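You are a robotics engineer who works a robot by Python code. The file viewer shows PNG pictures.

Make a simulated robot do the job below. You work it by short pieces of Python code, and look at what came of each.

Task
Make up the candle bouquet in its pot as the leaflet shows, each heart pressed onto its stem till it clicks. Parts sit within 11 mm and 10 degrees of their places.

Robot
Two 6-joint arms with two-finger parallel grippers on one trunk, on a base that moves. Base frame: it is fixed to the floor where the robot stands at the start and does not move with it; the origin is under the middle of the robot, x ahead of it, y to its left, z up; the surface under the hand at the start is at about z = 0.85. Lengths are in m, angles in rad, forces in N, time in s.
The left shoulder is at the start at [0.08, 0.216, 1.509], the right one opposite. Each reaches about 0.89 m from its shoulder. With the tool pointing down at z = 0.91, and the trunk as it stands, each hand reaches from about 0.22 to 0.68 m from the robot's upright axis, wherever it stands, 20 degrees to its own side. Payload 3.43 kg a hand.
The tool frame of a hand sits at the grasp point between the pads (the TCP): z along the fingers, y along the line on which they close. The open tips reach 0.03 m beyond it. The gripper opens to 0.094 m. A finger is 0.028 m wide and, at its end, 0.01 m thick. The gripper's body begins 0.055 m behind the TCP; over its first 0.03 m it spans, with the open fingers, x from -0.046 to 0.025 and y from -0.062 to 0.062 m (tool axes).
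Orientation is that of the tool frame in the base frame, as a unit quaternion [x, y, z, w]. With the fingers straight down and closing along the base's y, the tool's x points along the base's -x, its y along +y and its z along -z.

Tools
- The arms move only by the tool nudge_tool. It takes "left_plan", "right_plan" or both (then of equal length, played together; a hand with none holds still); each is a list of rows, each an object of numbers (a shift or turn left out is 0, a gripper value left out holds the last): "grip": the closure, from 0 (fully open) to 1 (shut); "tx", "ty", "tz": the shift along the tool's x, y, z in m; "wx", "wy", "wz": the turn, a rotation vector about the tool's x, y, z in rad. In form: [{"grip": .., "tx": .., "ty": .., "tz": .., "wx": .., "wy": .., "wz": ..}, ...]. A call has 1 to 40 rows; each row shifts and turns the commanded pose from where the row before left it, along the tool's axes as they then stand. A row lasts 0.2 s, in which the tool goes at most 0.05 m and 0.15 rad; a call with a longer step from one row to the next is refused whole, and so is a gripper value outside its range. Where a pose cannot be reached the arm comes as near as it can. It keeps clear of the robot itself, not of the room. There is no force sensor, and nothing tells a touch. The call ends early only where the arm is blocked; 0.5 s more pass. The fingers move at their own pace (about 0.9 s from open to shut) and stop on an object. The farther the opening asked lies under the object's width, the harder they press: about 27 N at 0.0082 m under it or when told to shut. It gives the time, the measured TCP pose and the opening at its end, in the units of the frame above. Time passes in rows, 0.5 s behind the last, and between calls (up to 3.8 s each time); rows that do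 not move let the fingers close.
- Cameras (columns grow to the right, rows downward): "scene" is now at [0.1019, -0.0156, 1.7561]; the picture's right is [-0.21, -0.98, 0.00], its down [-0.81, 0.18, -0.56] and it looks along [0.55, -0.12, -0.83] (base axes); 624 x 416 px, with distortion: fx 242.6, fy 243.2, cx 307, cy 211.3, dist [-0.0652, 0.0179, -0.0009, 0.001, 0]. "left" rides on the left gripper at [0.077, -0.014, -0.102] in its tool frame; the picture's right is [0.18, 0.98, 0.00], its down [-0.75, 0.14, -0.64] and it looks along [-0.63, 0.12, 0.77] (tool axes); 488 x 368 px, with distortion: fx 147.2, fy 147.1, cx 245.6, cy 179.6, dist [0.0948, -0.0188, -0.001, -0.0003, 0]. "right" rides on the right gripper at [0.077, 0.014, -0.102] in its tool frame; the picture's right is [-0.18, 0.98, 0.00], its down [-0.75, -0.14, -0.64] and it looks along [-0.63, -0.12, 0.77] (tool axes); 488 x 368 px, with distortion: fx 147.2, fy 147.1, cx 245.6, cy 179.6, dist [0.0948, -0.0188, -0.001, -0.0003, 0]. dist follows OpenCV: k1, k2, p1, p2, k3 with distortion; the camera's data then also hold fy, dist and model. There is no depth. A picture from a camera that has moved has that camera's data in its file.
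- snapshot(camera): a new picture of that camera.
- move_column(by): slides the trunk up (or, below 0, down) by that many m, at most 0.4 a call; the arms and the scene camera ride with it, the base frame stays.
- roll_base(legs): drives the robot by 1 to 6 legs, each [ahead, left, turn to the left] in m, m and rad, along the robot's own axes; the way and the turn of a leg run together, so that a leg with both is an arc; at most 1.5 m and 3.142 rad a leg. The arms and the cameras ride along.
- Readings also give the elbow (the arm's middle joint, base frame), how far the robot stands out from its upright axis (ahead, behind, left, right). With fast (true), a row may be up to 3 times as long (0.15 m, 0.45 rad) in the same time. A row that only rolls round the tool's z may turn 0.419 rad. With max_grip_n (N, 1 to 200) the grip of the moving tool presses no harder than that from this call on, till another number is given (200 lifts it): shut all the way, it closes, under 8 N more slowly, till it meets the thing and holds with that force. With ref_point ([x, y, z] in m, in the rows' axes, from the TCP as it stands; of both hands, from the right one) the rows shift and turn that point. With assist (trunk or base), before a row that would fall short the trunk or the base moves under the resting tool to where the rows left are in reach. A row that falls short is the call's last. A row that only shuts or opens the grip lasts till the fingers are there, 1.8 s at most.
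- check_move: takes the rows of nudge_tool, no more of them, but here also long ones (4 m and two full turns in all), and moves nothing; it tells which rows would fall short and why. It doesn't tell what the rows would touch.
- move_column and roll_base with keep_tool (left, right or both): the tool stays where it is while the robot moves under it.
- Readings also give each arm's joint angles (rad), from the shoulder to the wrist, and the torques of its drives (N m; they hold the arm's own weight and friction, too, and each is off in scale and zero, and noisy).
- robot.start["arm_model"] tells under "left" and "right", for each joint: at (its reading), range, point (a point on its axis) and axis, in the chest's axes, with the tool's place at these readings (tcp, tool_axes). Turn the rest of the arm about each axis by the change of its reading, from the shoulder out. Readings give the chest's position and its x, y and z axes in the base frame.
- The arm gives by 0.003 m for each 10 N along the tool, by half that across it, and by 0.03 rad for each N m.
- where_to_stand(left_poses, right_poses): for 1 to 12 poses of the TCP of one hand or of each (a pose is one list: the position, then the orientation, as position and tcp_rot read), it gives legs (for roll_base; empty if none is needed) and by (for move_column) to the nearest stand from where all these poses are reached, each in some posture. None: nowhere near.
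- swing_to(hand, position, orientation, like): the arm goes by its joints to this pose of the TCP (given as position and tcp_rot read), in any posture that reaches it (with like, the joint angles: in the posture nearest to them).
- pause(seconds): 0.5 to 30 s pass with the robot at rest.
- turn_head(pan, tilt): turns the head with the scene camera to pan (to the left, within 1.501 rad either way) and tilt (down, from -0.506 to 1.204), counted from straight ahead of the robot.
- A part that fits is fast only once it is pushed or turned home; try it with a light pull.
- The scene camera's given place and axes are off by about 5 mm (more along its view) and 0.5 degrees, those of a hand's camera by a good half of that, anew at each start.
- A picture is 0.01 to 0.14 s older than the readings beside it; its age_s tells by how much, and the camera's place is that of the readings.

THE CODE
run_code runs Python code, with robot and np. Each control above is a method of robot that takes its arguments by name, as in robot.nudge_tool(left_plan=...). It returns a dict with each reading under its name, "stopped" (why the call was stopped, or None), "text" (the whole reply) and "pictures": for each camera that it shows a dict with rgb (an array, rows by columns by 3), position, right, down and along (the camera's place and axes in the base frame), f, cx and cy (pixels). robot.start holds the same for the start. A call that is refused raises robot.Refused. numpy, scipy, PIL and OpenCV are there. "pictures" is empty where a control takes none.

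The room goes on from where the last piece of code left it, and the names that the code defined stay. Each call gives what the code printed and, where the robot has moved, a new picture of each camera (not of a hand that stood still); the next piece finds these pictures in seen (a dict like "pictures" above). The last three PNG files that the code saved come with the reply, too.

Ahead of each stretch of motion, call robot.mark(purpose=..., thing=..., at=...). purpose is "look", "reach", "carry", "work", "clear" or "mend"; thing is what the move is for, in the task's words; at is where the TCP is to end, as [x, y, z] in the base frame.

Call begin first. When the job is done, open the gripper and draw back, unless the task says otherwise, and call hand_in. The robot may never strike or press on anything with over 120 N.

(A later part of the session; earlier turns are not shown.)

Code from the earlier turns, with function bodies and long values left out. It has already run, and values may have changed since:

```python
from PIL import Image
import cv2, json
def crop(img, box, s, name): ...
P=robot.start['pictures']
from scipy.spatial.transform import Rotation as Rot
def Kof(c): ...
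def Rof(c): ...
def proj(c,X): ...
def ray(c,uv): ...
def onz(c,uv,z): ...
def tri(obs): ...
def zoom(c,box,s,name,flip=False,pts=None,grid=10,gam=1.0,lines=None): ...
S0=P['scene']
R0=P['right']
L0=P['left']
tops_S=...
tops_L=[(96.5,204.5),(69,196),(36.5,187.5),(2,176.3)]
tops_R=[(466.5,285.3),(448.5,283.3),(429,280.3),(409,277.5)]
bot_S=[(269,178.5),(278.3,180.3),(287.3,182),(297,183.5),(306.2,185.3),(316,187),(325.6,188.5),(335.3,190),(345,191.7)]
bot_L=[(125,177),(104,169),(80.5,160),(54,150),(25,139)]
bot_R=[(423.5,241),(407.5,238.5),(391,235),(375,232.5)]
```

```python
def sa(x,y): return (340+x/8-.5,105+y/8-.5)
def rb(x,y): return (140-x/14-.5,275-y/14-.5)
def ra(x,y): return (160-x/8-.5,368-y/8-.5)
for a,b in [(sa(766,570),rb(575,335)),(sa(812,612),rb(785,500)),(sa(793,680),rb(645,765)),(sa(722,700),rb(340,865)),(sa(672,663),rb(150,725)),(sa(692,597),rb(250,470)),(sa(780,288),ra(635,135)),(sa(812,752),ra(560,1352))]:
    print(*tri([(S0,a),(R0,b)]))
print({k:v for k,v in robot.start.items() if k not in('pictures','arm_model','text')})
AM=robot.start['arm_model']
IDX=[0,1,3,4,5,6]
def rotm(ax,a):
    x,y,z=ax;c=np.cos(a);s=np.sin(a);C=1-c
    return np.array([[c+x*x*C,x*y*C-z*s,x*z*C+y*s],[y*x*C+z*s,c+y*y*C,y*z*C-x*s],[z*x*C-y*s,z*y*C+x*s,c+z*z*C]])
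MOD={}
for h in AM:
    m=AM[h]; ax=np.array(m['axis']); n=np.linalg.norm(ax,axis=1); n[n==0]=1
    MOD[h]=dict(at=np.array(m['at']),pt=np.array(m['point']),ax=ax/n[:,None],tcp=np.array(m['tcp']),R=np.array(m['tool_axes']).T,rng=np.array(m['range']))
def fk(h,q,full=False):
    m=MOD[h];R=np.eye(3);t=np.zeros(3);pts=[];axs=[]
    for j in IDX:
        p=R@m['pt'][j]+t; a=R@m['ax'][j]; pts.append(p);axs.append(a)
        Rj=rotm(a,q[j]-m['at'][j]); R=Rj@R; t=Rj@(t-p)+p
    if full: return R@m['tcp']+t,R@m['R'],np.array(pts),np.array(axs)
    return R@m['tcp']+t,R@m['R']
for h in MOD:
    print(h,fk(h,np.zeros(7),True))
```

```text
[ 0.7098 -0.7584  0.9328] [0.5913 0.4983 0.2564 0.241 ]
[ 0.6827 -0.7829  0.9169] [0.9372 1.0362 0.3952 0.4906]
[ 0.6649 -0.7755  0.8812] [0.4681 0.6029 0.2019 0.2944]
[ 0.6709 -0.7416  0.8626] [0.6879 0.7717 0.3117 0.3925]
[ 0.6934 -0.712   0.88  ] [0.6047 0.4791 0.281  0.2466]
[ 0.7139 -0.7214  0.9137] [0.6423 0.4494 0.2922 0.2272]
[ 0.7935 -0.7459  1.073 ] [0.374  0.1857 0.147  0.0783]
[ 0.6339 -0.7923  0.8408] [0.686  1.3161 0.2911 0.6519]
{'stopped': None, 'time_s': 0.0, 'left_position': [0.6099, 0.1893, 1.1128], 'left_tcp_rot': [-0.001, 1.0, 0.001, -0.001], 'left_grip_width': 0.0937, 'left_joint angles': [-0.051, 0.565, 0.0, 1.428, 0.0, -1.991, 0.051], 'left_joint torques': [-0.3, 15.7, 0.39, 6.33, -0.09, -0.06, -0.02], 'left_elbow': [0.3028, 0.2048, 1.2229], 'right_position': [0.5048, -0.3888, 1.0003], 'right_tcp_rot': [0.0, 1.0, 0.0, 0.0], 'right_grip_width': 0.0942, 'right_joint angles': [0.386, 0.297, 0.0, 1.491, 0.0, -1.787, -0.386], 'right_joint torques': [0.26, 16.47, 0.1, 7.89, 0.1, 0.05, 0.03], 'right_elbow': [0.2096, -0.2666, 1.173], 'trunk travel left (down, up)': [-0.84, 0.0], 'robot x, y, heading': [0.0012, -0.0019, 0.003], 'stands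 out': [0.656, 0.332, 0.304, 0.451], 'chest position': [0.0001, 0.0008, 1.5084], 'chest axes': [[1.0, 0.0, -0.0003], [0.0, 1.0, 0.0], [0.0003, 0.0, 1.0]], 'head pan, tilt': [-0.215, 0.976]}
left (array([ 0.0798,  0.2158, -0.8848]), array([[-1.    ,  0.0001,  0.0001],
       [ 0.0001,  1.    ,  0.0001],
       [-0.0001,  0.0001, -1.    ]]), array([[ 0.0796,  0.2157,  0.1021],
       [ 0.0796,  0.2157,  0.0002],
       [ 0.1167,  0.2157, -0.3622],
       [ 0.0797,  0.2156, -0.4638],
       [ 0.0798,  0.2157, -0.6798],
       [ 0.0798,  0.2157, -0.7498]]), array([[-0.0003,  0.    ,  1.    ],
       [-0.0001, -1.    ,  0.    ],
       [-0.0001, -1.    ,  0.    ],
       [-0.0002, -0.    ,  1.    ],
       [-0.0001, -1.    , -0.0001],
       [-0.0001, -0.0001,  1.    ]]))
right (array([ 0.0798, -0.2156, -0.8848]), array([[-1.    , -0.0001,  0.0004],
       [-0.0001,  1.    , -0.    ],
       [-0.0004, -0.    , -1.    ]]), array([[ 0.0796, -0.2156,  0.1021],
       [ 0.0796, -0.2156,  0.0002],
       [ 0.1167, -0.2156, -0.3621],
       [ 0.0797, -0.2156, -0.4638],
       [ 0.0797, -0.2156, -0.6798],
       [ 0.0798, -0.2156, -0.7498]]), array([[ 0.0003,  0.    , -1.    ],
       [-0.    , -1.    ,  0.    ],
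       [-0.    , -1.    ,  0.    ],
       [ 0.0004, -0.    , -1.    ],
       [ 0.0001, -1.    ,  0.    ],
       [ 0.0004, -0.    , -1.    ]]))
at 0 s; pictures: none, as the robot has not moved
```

```python
TH=np.radians(-25)
RT=rotm([0,0,1],TH)   # table frame -> base
def T2B(p): return np.array(p,float)@RT.T
def B2T(p): return np.array(p,float)@RT
print('leg',B2T(onz(S0,[(265.5,295.5)],0)), 'edge',B2T(onz(S0,[(228.5,249),(300,263),(380,280)],0.845)))
print('board',B2T(onz(S0,[(242,241.5),(351.7,264.5),(359.5,197)],0.86)))
for z in (0.2,0.3,0.4): print('shelf',z,B2T(onz(S0,[(260,266.5),(377,291)],z)))
print('door handle',B2T(onz(S0,[(178,114),(198,115)],1.0)))
def ik(h,p,R,q0=None,it=60):
    m=MOD[h];q=np.array(m['at'] if q0 is None else q0,float)
    for k in range(it):
        t,Rc,pts,axs=fk(h,q,True)
        e=np.r_[p-t,0.2*Rot.from_matrix(R@Rc.T).as_rotvec()]
        if np.abs(e).max()<2e-5: break
        J=np.r_[np.cross(axs,t-pts).T,0.2*axs.T]
        dq=J.T@np.linalg.solve(J@J.T+1e-5*np.eye(6),e)
        s=np.abs(dq).max()
        if s>0.4: dq*=0.4/s
        q[IDX]+=dq
        q[3]=max(q[3],0.25)
    marg=np.minimum(q-m['rng'][:,0],m['rng'][:,1]-q)[IDX]
    return q,np.linalg.norm(e),marg.min()
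def toolR(pitch,yaw=0,roll=0):
    # table frame: fingers down, leaned forward by pitch, then yawed
    return rotm([0,0,1],np.radians(yaw))@rotm([0,1,0],-np.radians(pitch))@np.diag([-1.,1,-1])@rotm([0,0,1],np.radians(roll))
for st in [(0.09,0.0),(0.10,-0.03)]:
  for pitch in (55,60):
    R=toolR(pitch); cam=np.array([0.775,-0.29,0.992]); p=cam-R@[0.077,0.014,-0.102]
    print(st,p,ik('right',p-[st[0],st[1],1.5087],R))
```

```text
leg [[0.4865 0.4202 0.    ]] edge [[ 0.4457  0.4401  0.845 ]
 [ 0.4528  0.1371  0.845 ]
 [ 0.4518 -0.1789  0.845 ]]
board [[ 0.4846  0.3915  0.86  ]
 [ 0.4849 -0.063   0.86  ]
 [ 0.8226 -0.0588  0.86  ]]
shelf 0.2 [[ 0.6186  0.4713  0.2   ]
 [ 0.6249 -0.3118  0.2   ]]
shelf 0.3 [[ 0.5852  0.4428  0.3   ]
 [ 0.5911 -0.2899  0.3   ]]
shelf 0.4 [[ 0.5518  0.4144  0.4   ]
 [ 0.5573 -0.268   0.4   ]]
door handle [[1.0582 0.9537 1.    ]
 [1.0705 0.8402 1.    ]]
(0.09, 0.0) [ 0.9027 -0.304   0.9966] (array([ 0.1552,  0.9566,  0.    ,  0.25  ,  1.4106, -0.1284, -1.4987]), np.float64(0.13000576996489452), np.float64(0.21509))
(0.09, 0.0) [ 0.9018 -0.304   1.0077] (array([ 0.1581,  0.905 ,  0.    ,  0.25  ,  1.8171, -0.1409, -1.8989]), np.float64(0.0828587510497399), np.float64(0.21509))
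(0.1, -0.03) [ 0.9027 -0.304   0.9966] (array([ 0.1049,  0.8265,  0.    ,  0.2753,  0.5381, -0.1682, -0.5921]), np.float64(1.2205355690958313e-05), np.float64(0.24034304750448582))
(0.1, -0.03) [ 0.9018 -0.304   1.0077] (array([ 0.1069,  0.711 ,  0.    ,  0.4933,  0.5277, -0.1846, -0.5737]), np.float64(1.4868659832893264e-05), np.float64(0.45835160257953966))
at 0 s; pictures: none, as the robot has not moved
```

```python
LOG=[]   # (tag, readings, pictures)
def rd(r): return {k:v for k,v in r.items() if k not in('pictures','text','arm_model')}
CUR=rd(robot.start)
LOG.append(('start',dict(CUR),P))
def snap(tag,cams=('scene','left','right')):
    pics={}
    for c in cams:
        r=robot.snapshot(camera=c); pics[c]=r['pictures'][c]
    LOG.append((tag,dict(CUR),pics)); return pics
def upd(r):
    CUR.update(rd(r))
    if r.get('stopped'): print('STOPPED',r['stopped'])
    return r
def leg_to(u,v,hd=0.0):
    x,y,h=CUR['robot x, y, heading']; t=T2B([u,v,0])[:2]-[x,y]; th=TH+hd-h
    d=rotm([0,0,1],-h)[:2,:2]@t
    V=np.eye(2) if abs(th)<1e-6 else np.array([[np.sin(th),-(1-np.cos(th))],[1-np.cos(th),np.sin(th)]])/th
    return [*map(float,np.linalg.solve(V,d)),float(th)]
leg=np.array(leg_to(0.10,-0.02)); print(leg)
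robot.mark(purpose='look',thing='candle bouquet leaflet',at=[float(x) for x in T2B([0.605,-0.409,1.0])])
r=upd(robot.roll_base(legs=[[float(x) for x in leg*0.55]])); print(r['text'])
A=snap('half')
r=upd(robot.roll_base(legs=[leg_to(0.10,-0.02)])); print(r['text'])
B=snap('square')
zoom(A['left'],(0,0,488,240),3,'a.png',grid=20,gam=0.7)
zoom(B['left'],(0,0,488,240),3,'b.png',grid=20,gam=0.7)
```

```text
[ 0.0924 -0.04   -0.4393]
time_s: 1.8
left_position: [0.6855, 0.0088, 1.1135]
left_tcp_rot: [0.119, 0.993, 0.0, -0.001]
left_grip_width: 0.0937
left_joint angles: [-0.051, 0.565, 0.0, 1.426, 0.0, -1.991, 0.051]
left_joint torques: [0.02, 16.05, 0.36, 6.13, -0.18, -0.04, -0.05]
left_elbow: [0.3927, 0.0989, 1.2208]
right_position: [0.4476, -0.5267, 0.9989]
right_tcp_rot: [0.119, 0.993, 0.001, -0.001]
right_grip_width: 0.0942
right_joint angles: [0.386, 0.298, 0.0, 1.489, 0.0, -1.787, -0.386]
right_joint torques: [-0.36, 16.77, 0.45, 8.42, 0.13, -0.09, 0.06]
right_elbow: [0.194, -0.34, 1.1741]
trunk travel left (down, up): [-0.84, 0.0]
robot x, y, heading: [0.0471, -0.0265, -0.239]
stands out: [0.657, 0.394, 0.362, 0.452]
chest position: [0.05, -0.0304, 1.508]
chest axes: [[0.9714, -0.2375, -0.0011], [0.2375, 0.9714, 0.0014], [0.0007, -0.0016, 1.0]]
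head pan, tilt: [-0.215, 0.976]
time_s: 3.6
left_position: [0.7175, -0.1538, 1.1119]
left_tcp_rot: [0.218, 0.976, 0.001, -0.001]
left_grip_width: 0.0937
left_joint angles: [-0.051, 0.565, 0.0, 1.426, 0.0, -1.991, 0.051]
left_joint torques: [-0.16, 15.99, 0.51, 6.18, -0.17, -0.15, -0.02]
left_elbow: [0.4466, -0.01, 1.2223]
right_position: [0.3767, -0.6319, 0.9985]
right_tcp_rot: [0.218, 0.976, 0.001, -0.001]
right_grip_width: 0.0942
right_joint angles: [0.386, 0.298, 0.0, 1.489, 0.0, -1.787, -0.386]
right_joint torques: [-0.08, 16.92, -0.22, 8.24, 0.21, -0.04, 0.02]
right_elbow: [0.1583, -0.3984, 1.1736]
trunk travel left (down, up): [-0.84, 0.0]
robot x, y, heading: [0.082, -0.0618, -0.438]
stands out: [0.658, 0.412, 0.363, 0.452]
chest position: [0.0852, -0.066, 1.5087]
chest axes: [[0.9048, -0.4258, -0.0016], [0.4258, 0.9048, 0.0017], [0.0008, -0.0022, 1.0]]
head pan, tilt: [-0.215, 0.976]
at 4 s; pictures: scene, right, left, a.png, b.png
```

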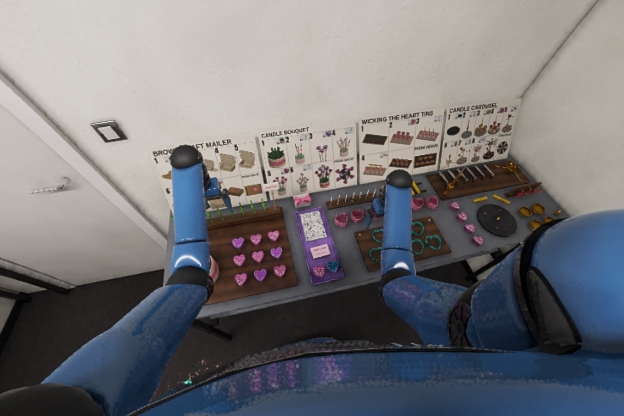

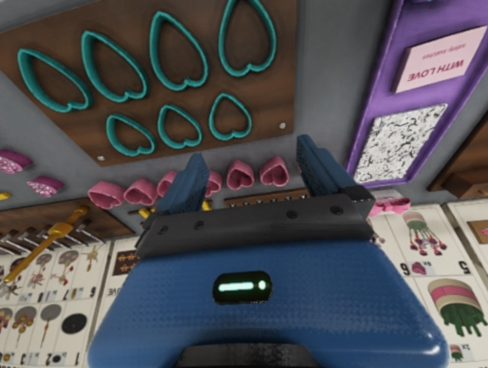

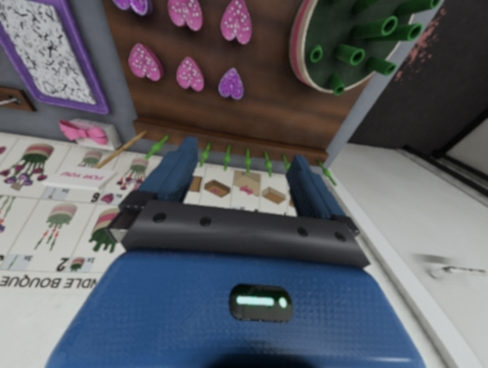

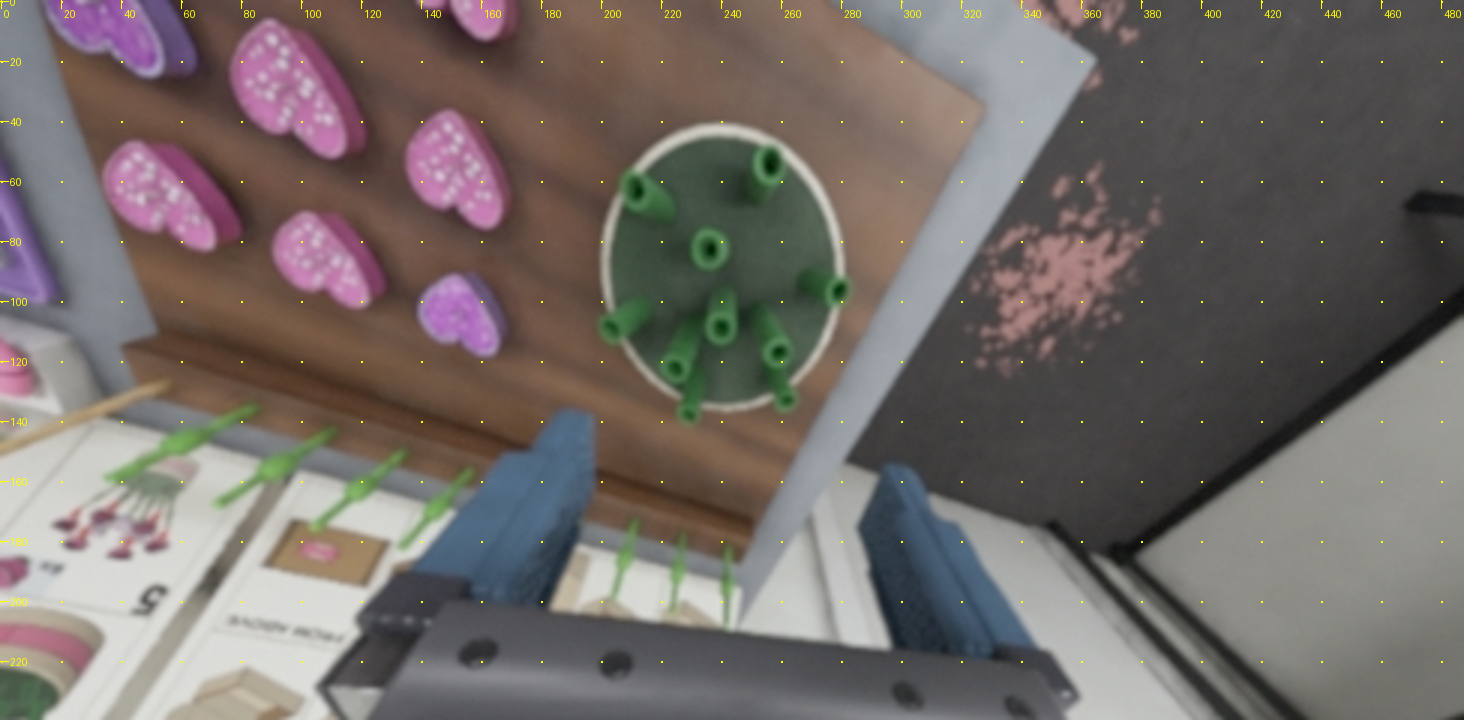

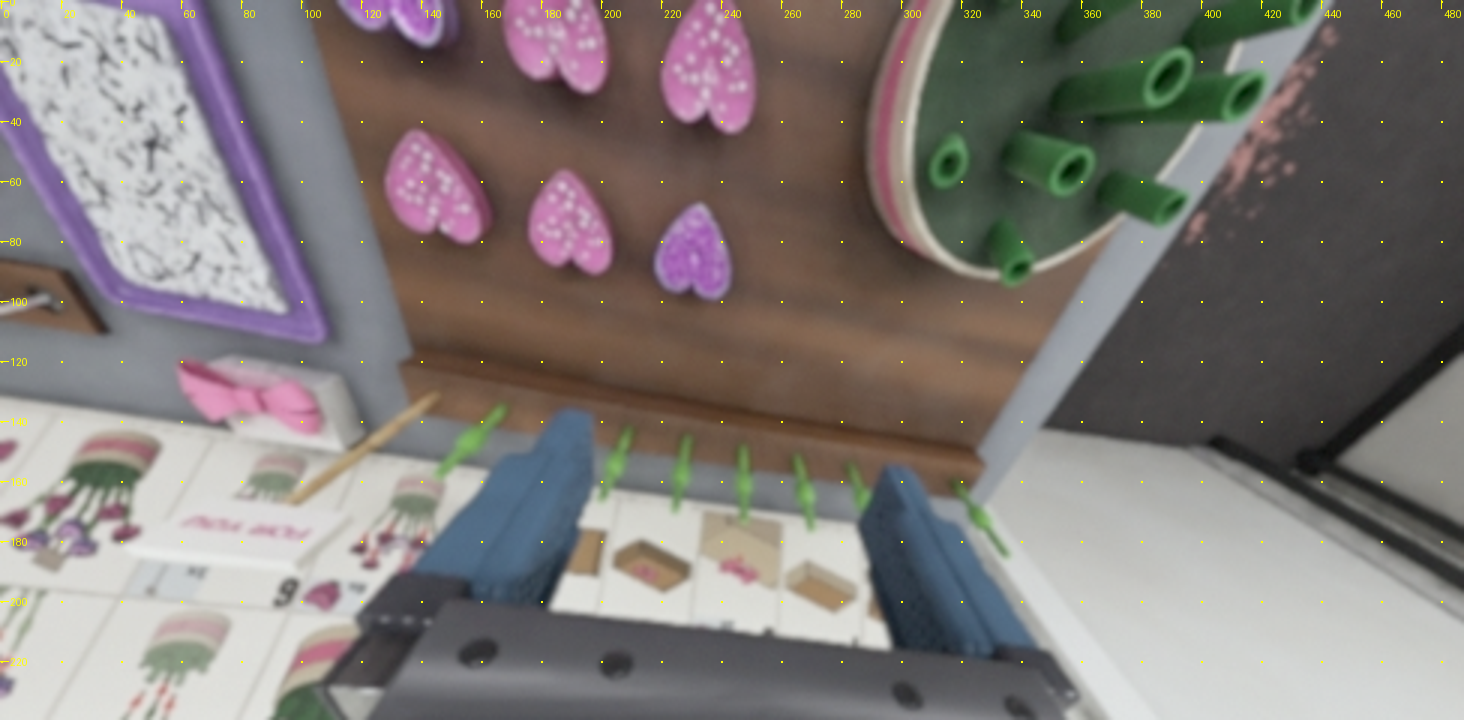

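```python
from scipy.spatial.transform import Slerp
def meas(h):  # measured pose in table frame
    return B2T(CUR[h+'_position']), RT.T@Rot.from_quat(CUR[h+'_tcp_rot']).as_matrix()
def campose(c): return B2T(c['position'])
CMD={h:meas(h) for h in('left','right')}
def rows_from(start,poses,grips=None):
    p,R=start; rows=[]
    for i,(p2,R2) in enumerate(poses):
        t=R.T@(p2-p); w=Rot.from_matrix(R.T@R2).as_rotvec()
        row=dict(tx=float(t[0]),ty=float(t[1]),tz=float(t[2]),wx=float(w[0]),wy=float(w[1]),wz=float(w[2]))
        if grips is not None and grips[i] is not None: row['grip']=float(grips[i])
        rows.append(row); p,R=p2,R2
    return rows
def line(a,b,n=None,vmax=0.04,wmax=0.13):
    (p,R),(p2,R2)=a,b; w=Rot.from_matrix(R.T@R2).as_rotvec()
    if n is None:
        n=max(1,int(np.ceil(max(np.linalg.norm(p2-p)/vmax,np.linalg.norm(w)/wmax))))
        if n>=3:
            s=np.r_[0.5,np.ones(n-1),0.5]; s=np.cumsum(s)/s.sum()
        else: s=np.arange(1,n+1)/n
    else: s=np.arange(1,n+1)/n
    return [(p+(p2-p)*x,R@Rot.from_rotvec(w*x).as_matrix()) for x in s]
def show(h):
    p,R=meas(h); pc,Rc=CMD[h]
    print(h,'meas',p,'err mm',(p-pc)*1e3,'rot err deg',np.degrees(Rot.from_matrix(R@Rc.T).as_rotvec()),'w',CUR[h+'_grip_width'],'q',CUR[h+'_joint angles'],'chest z',CUR['chest position'][2])
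R=toolR(60); p=np.array([0.768,-0.29,0.992])-R@[0.077,0.014,-0.102]
poses=line(CMD['right'],(p,R)); rows=rows_from(CMD['right'],poses)
print(p,len(rows)); print(robot.check_move(right_plan=rows)['text'])
zoom(B['scene'],(250,120,380,215),10,'a.png',grid=0)
```

```text
[ 0.8948 -0.304   1.0077] 10
every row is in reach
at 4 s; pictures: scene, a.png
```

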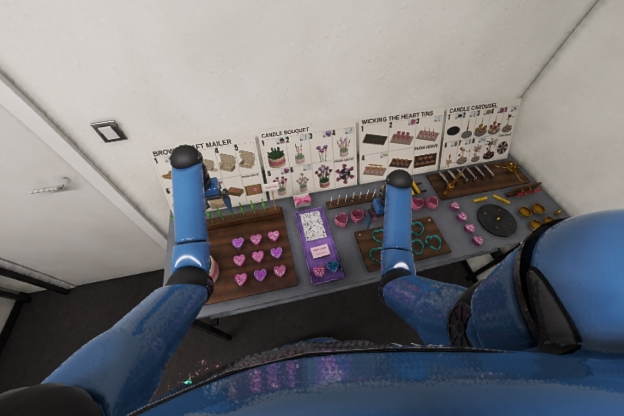

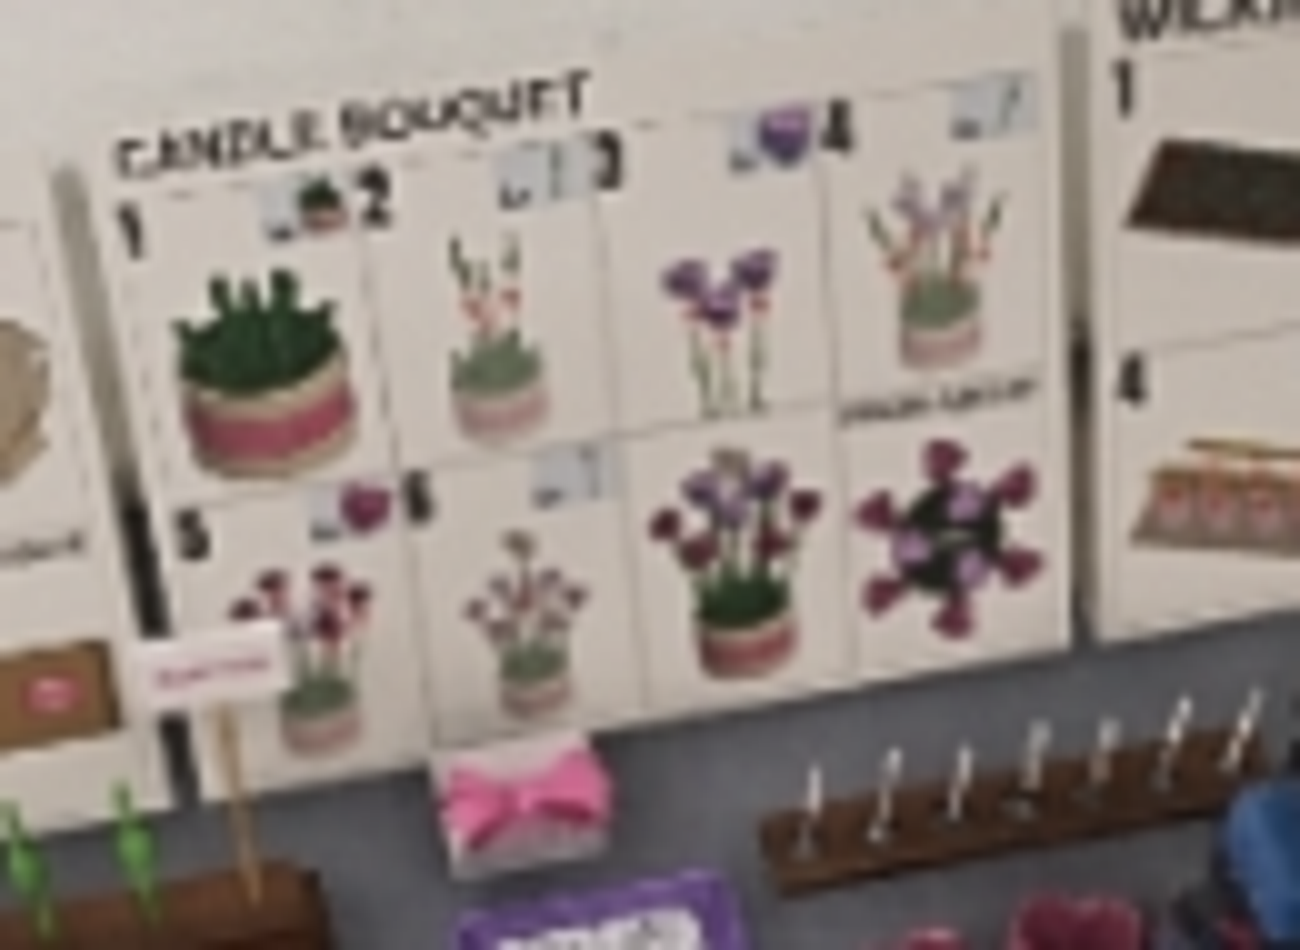

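```python
def mark(purpose,thing,pT): robot.mark(purpose=purpose,thing=thing,at=[round(float(x),4) for x in T2B(pT)])
def go(h,poses,grips=None,**kw):
    rows=rows_from(CMD[h],poses,grips)
    r=upd(robot.nudge_tool(**{h+'_plan':rows},**kw)); CMD[h]=poses[-1]; show(h); return r
mark('look','candle bouquet leaflet',p)
r=go('right',poses)
print(r['pictures'].keys())
LF=snap('leaflet')
def rectify(c,origin,ex,ey,w,h,res,name=None,gam=1.0):
    xs=(np.arange(int(w/res))+.5)*res; ys=(np.arange(int(h/res))+.5)*res
    X=origin+xs[None,:,None]*ex+ys[:,None,None]*ey
    uv=proj(c,T2B(X.reshape(-1,3))).reshape(len(ys),len(xs),2).astype(np.float32)
    im=cv2.remap(c['rgb'],uv[...,0],uv[...,1],cv2.INTER_CUBIC)
    if gam!=1: im=(255*(im/255.)**gam).astype(np.uint8)
    if name: Image.fromarray(im).save(name)
    return im
up=np.array([np.sin(np.radians(28)),0,np.cos(np.radians(28))])
rectify(LF['right'],np.array([0.912,0.0,0.845])+0.29*up,np.array([0,-1.,0]),-up,0.48,0.30,0.0003,'a.png');
```

```text
right meas [ 0.8946 -0.3022  1.0088] err mm [-0.1886  1.7779  1.116 ] rot err deg [0.084  0.0632 0.12  ] w 0.0942 q [0.119, 0.63, 0.0, 0.653, 0.429, -0.262, -0.478] chest z 1.5077
dict_keys([])
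at 6 s; pictures: scene, right, left, a.png
```

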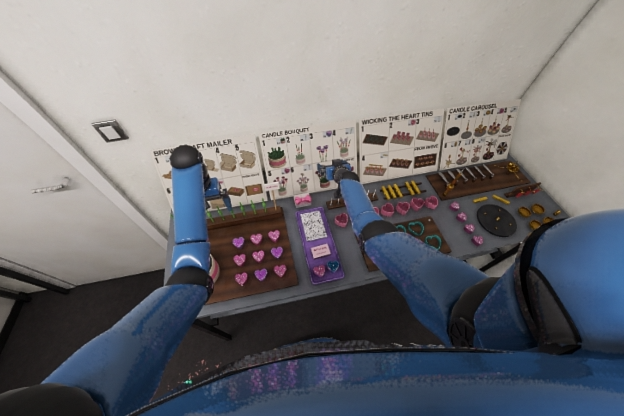

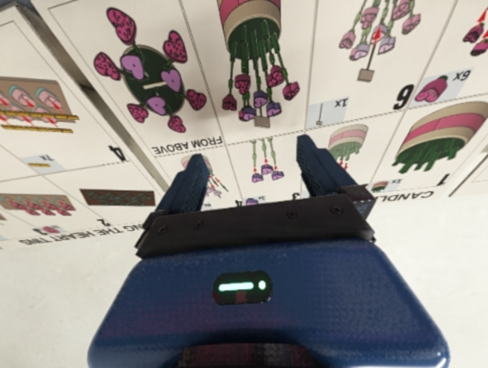

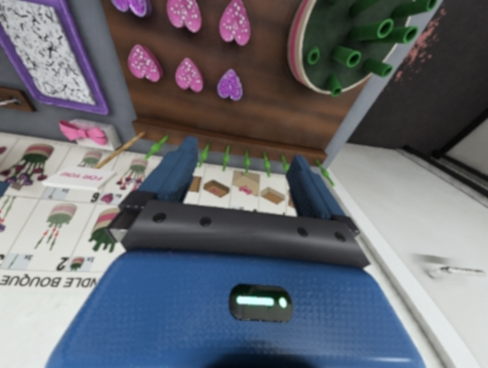

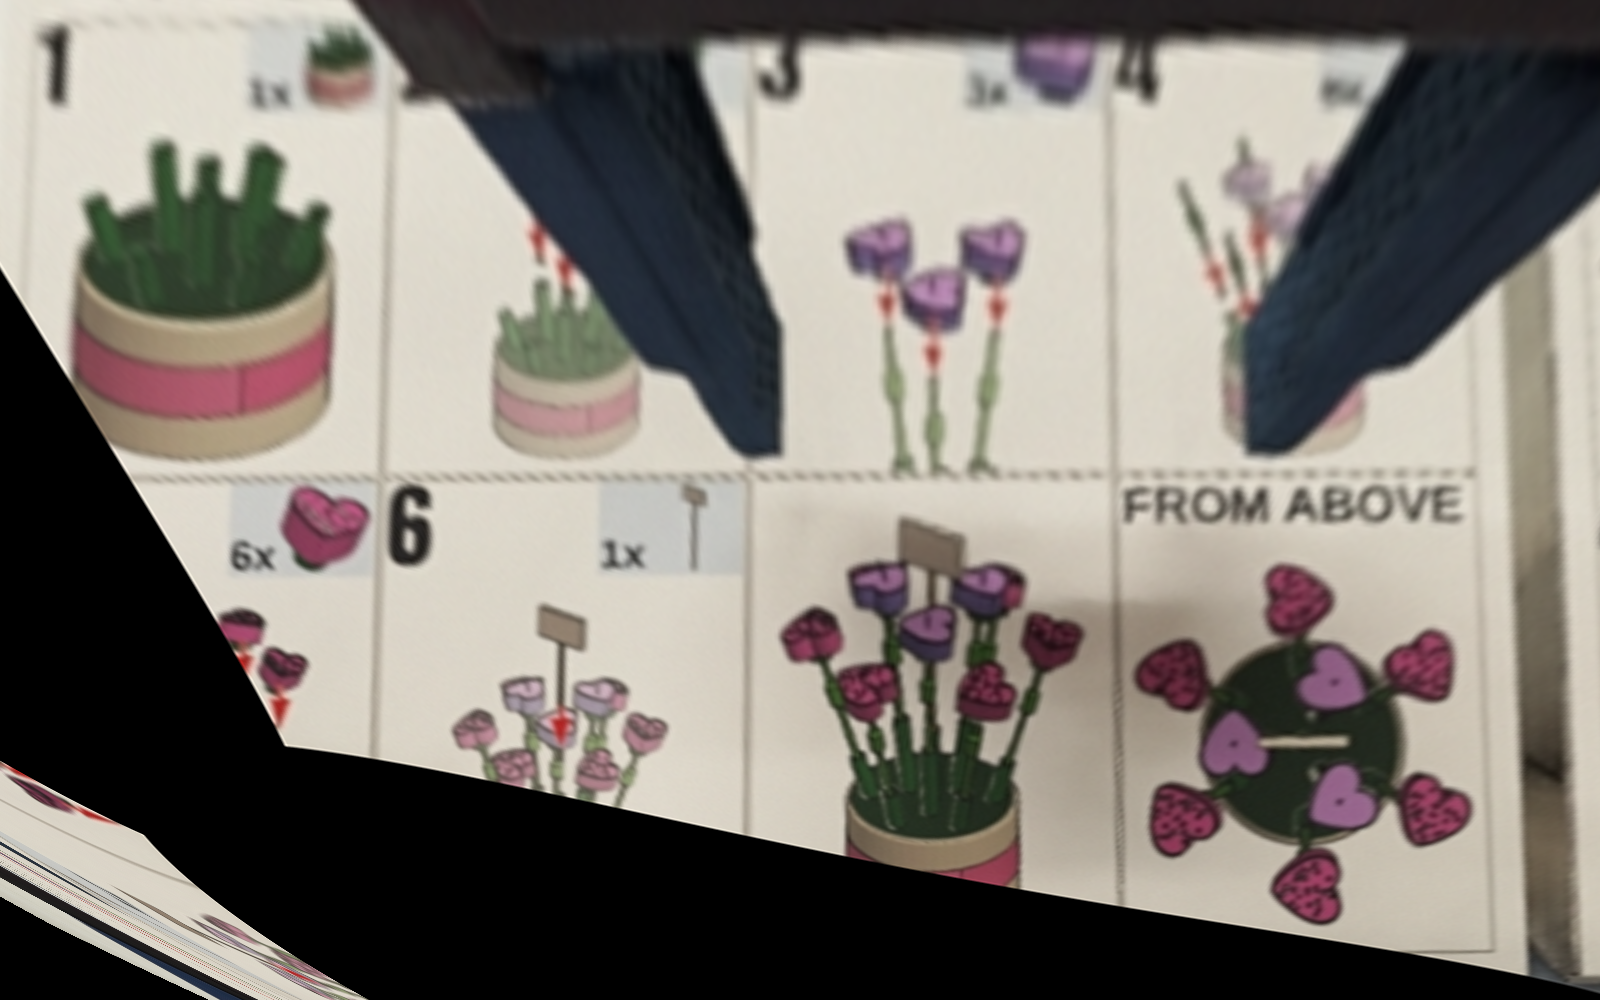

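```python
O=np.array([0.912,0.0,0.845])+0.29*up
ex=np.array([0,-1.,0]); ey=-up
rectify(LF['right'],O+ex*0.333+ey*0.16,ex,ey,0.116,0.125,0.0001,'a.png',gam=0.75);
rectify(LF['right'],O+ex*0.225+ey*0.145,ex,ey,0.11,0.125,0.0001,'b.png',gam=0.7);
rectify(LF['right'],O+ex*0.06+ey*0.0,ex,ey,0.28,0.24,0.0002,'c.png',gam=0.8);
```

```text
at 6 s; pictures: a.png, b.png, c.png
```

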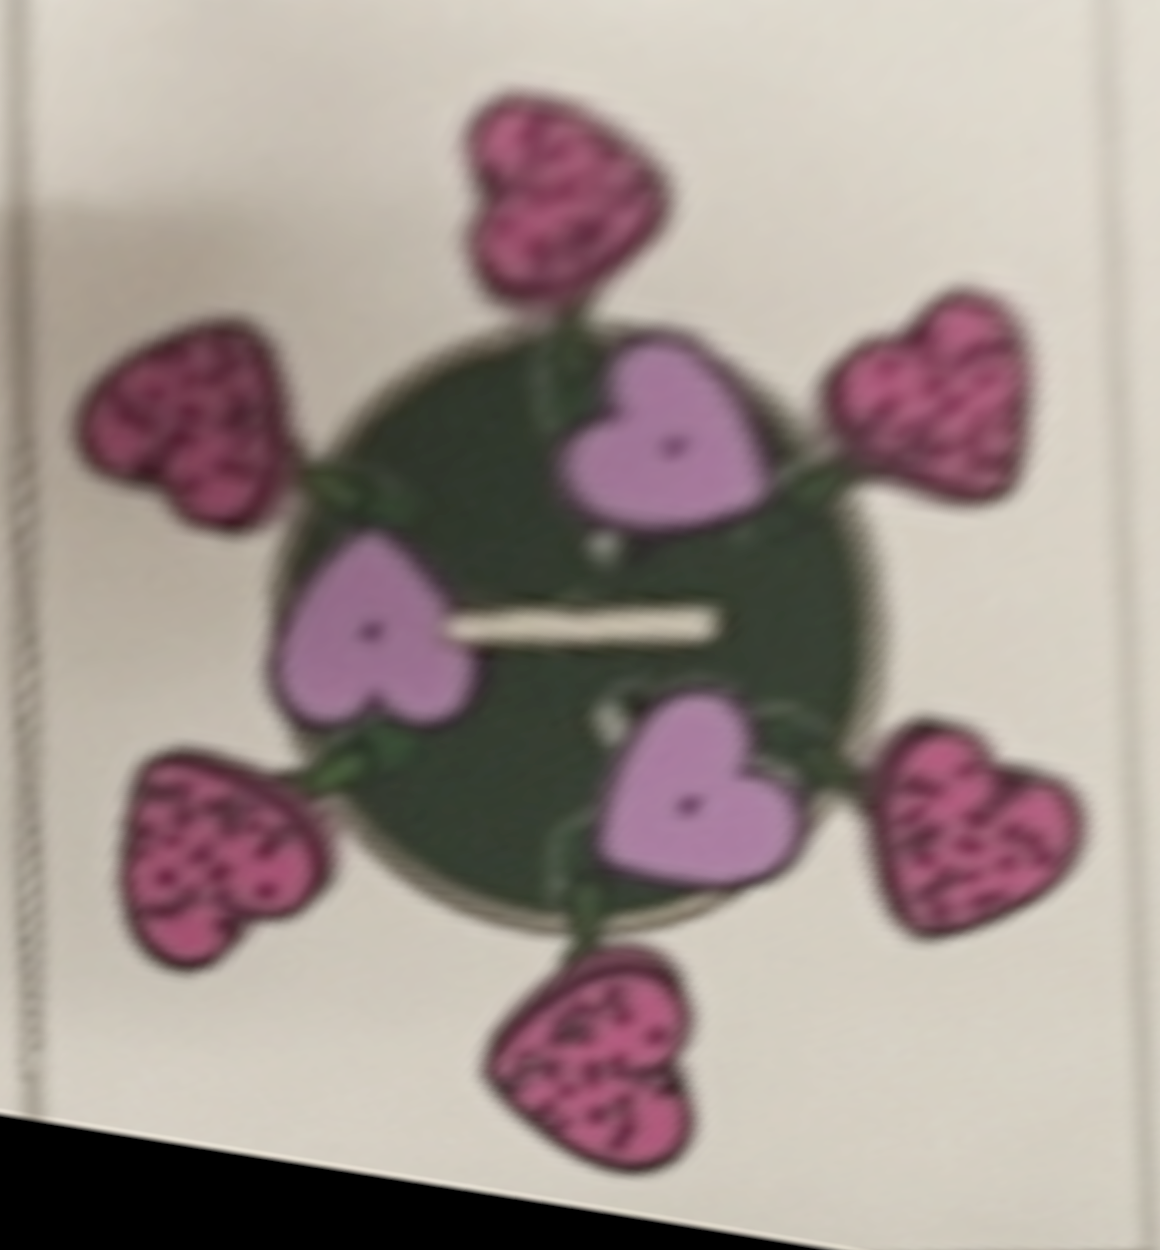

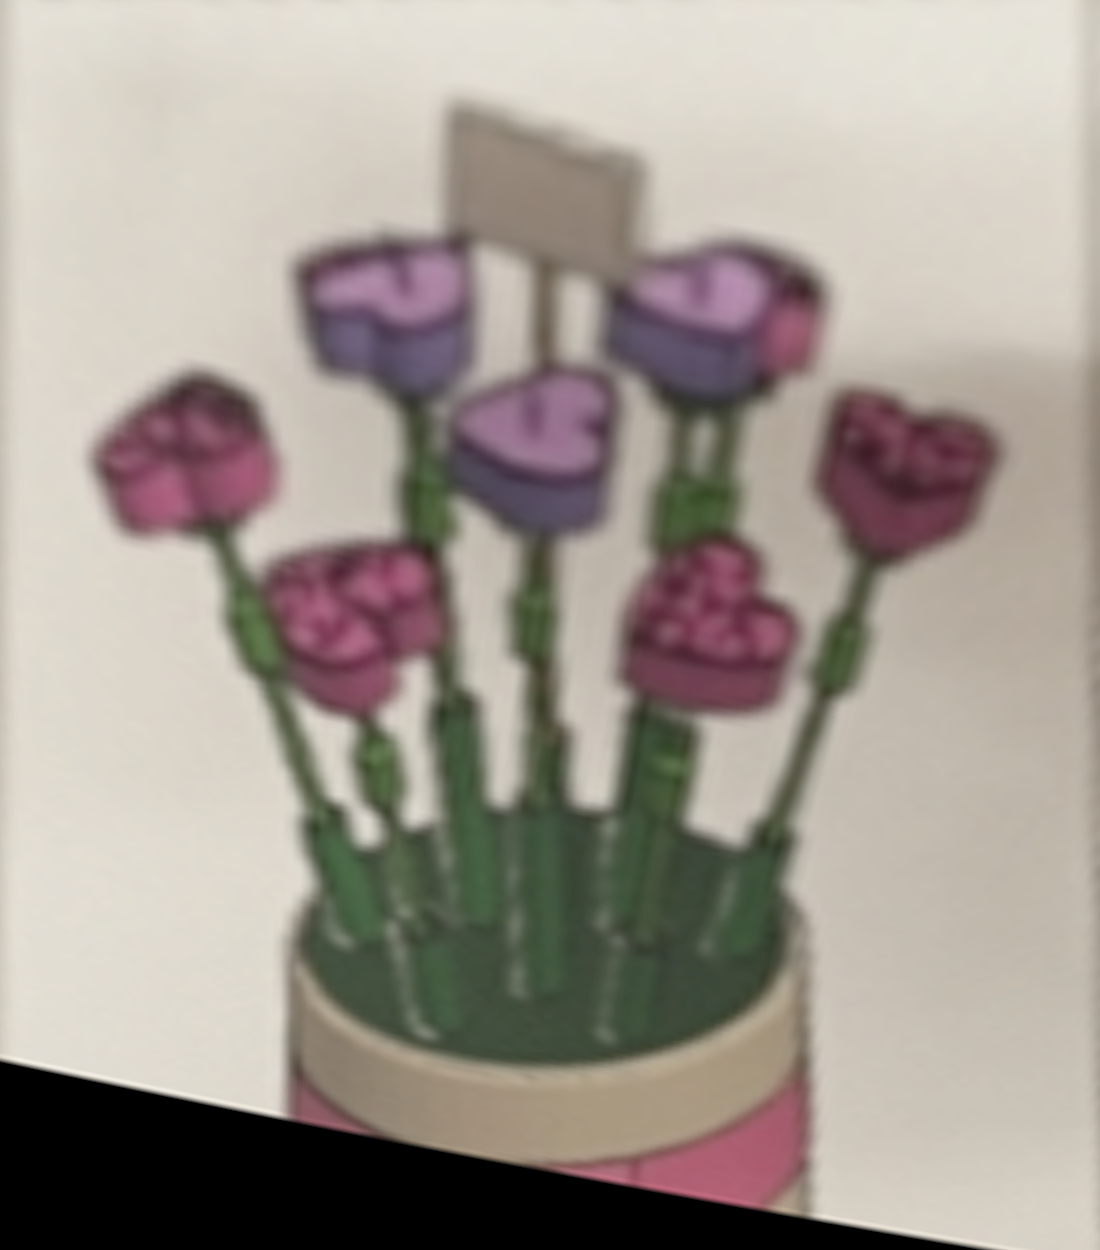

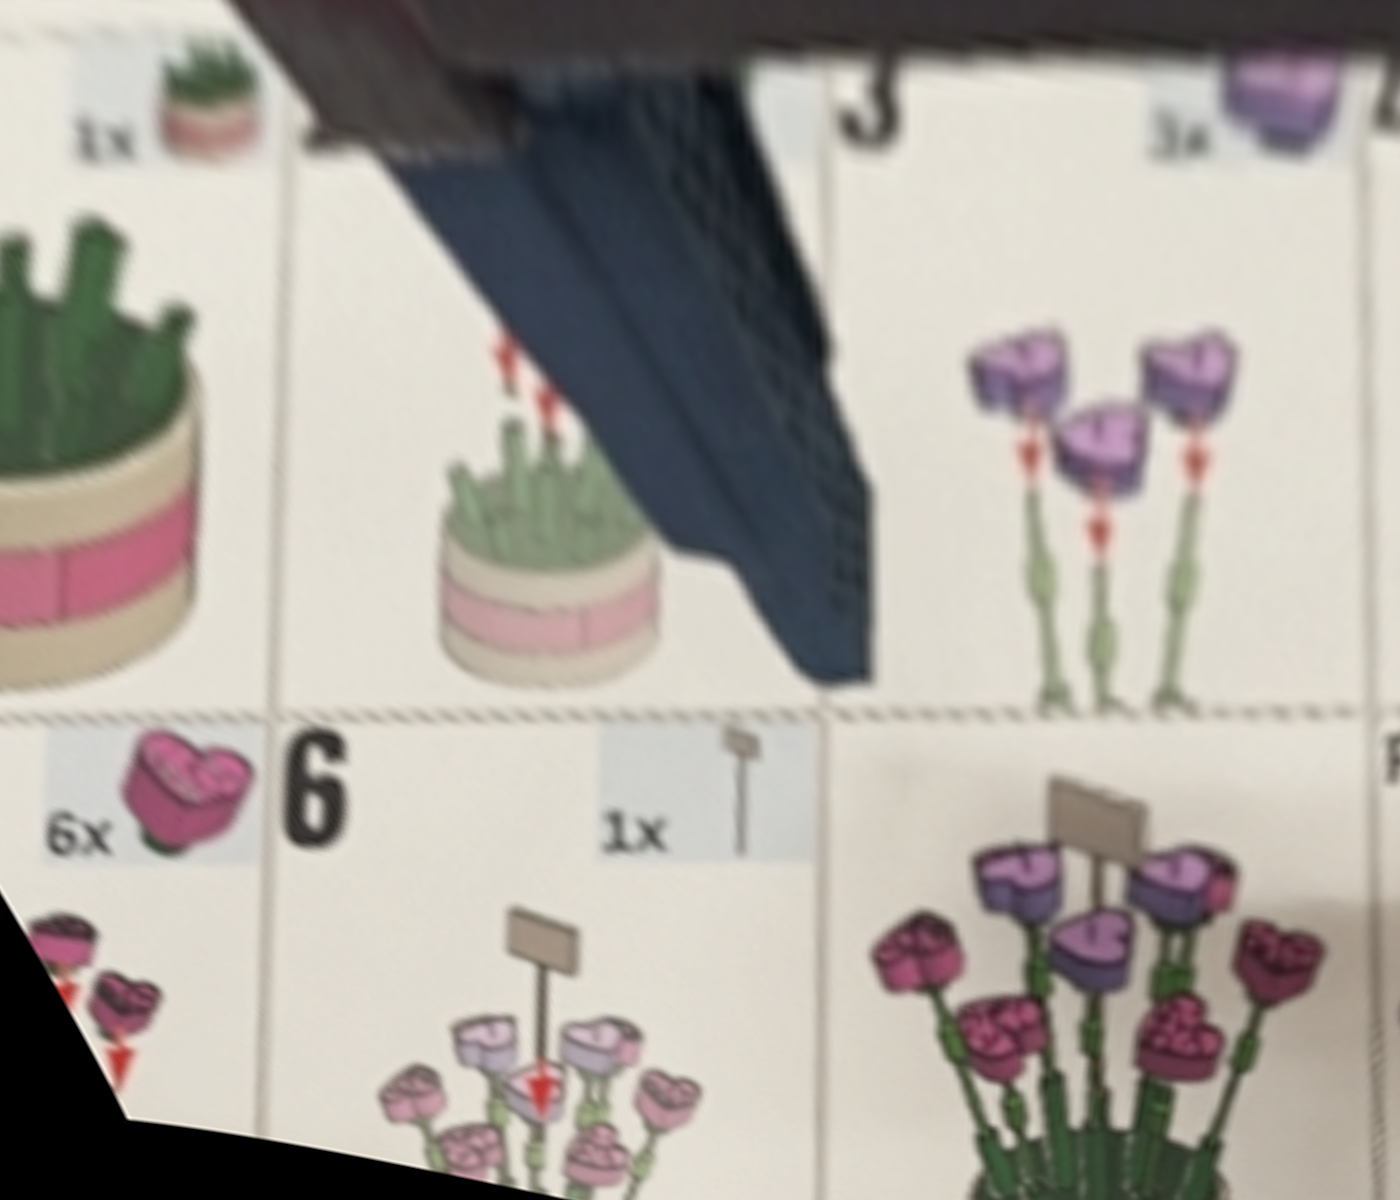

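```python
zoom(A['left'],(190,35,295,145),12,'a.png',gam=0.6)
zoom(B['left'],(285,0,445,100),9,'b.png',gam=0.6)
zoom(L0,(70,65,195,165),11,'c.png',gam=0.6)
for t,r_,pp in LOG:
    for h in('left','right'):
        c=pp[h]; Rt=Rot.from_quat(r_[h+'_tcp_rot']).as_matrix()
        print(t,h,Rt.T@(c['position']-r_[h+'_position']), Rt.T@c['along'],c['age_s'])
```

```text
start left [ 0.0784 -0.0139 -0.1012] [-0.6342  0.1156  0.7645] 0.096
start right [ 0.0769  0.0151 -0.1018] [-0.6299 -0.1177  0.7677] 0.095
half left [ 0.0769 -0.0136 -0.1004] [-0.6314  0.1182  0.7665] 0.095
half right [ 0.0772  0.0137 -0.1023] [-0.6304 -0.119   0.767 ] 0.094
square left [ 0.0798 -0.0147 -0.1026] [-0.632   0.1176  0.7661] 0.104
square right [ 0.0767  0.0143 -0.1023] [-0.6312 -0.119   0.7665] 0.103
leaflet left [ 0.0801 -0.0158 -0.1008] [-0.63    0.1211  0.7671] 0.114
leaflet right [ 0.077   0.0147 -0.1034] [-0.6314 -0.1185  0.7663] 0.113
at 6 s; pictures: a.png, b.png, c.png
```

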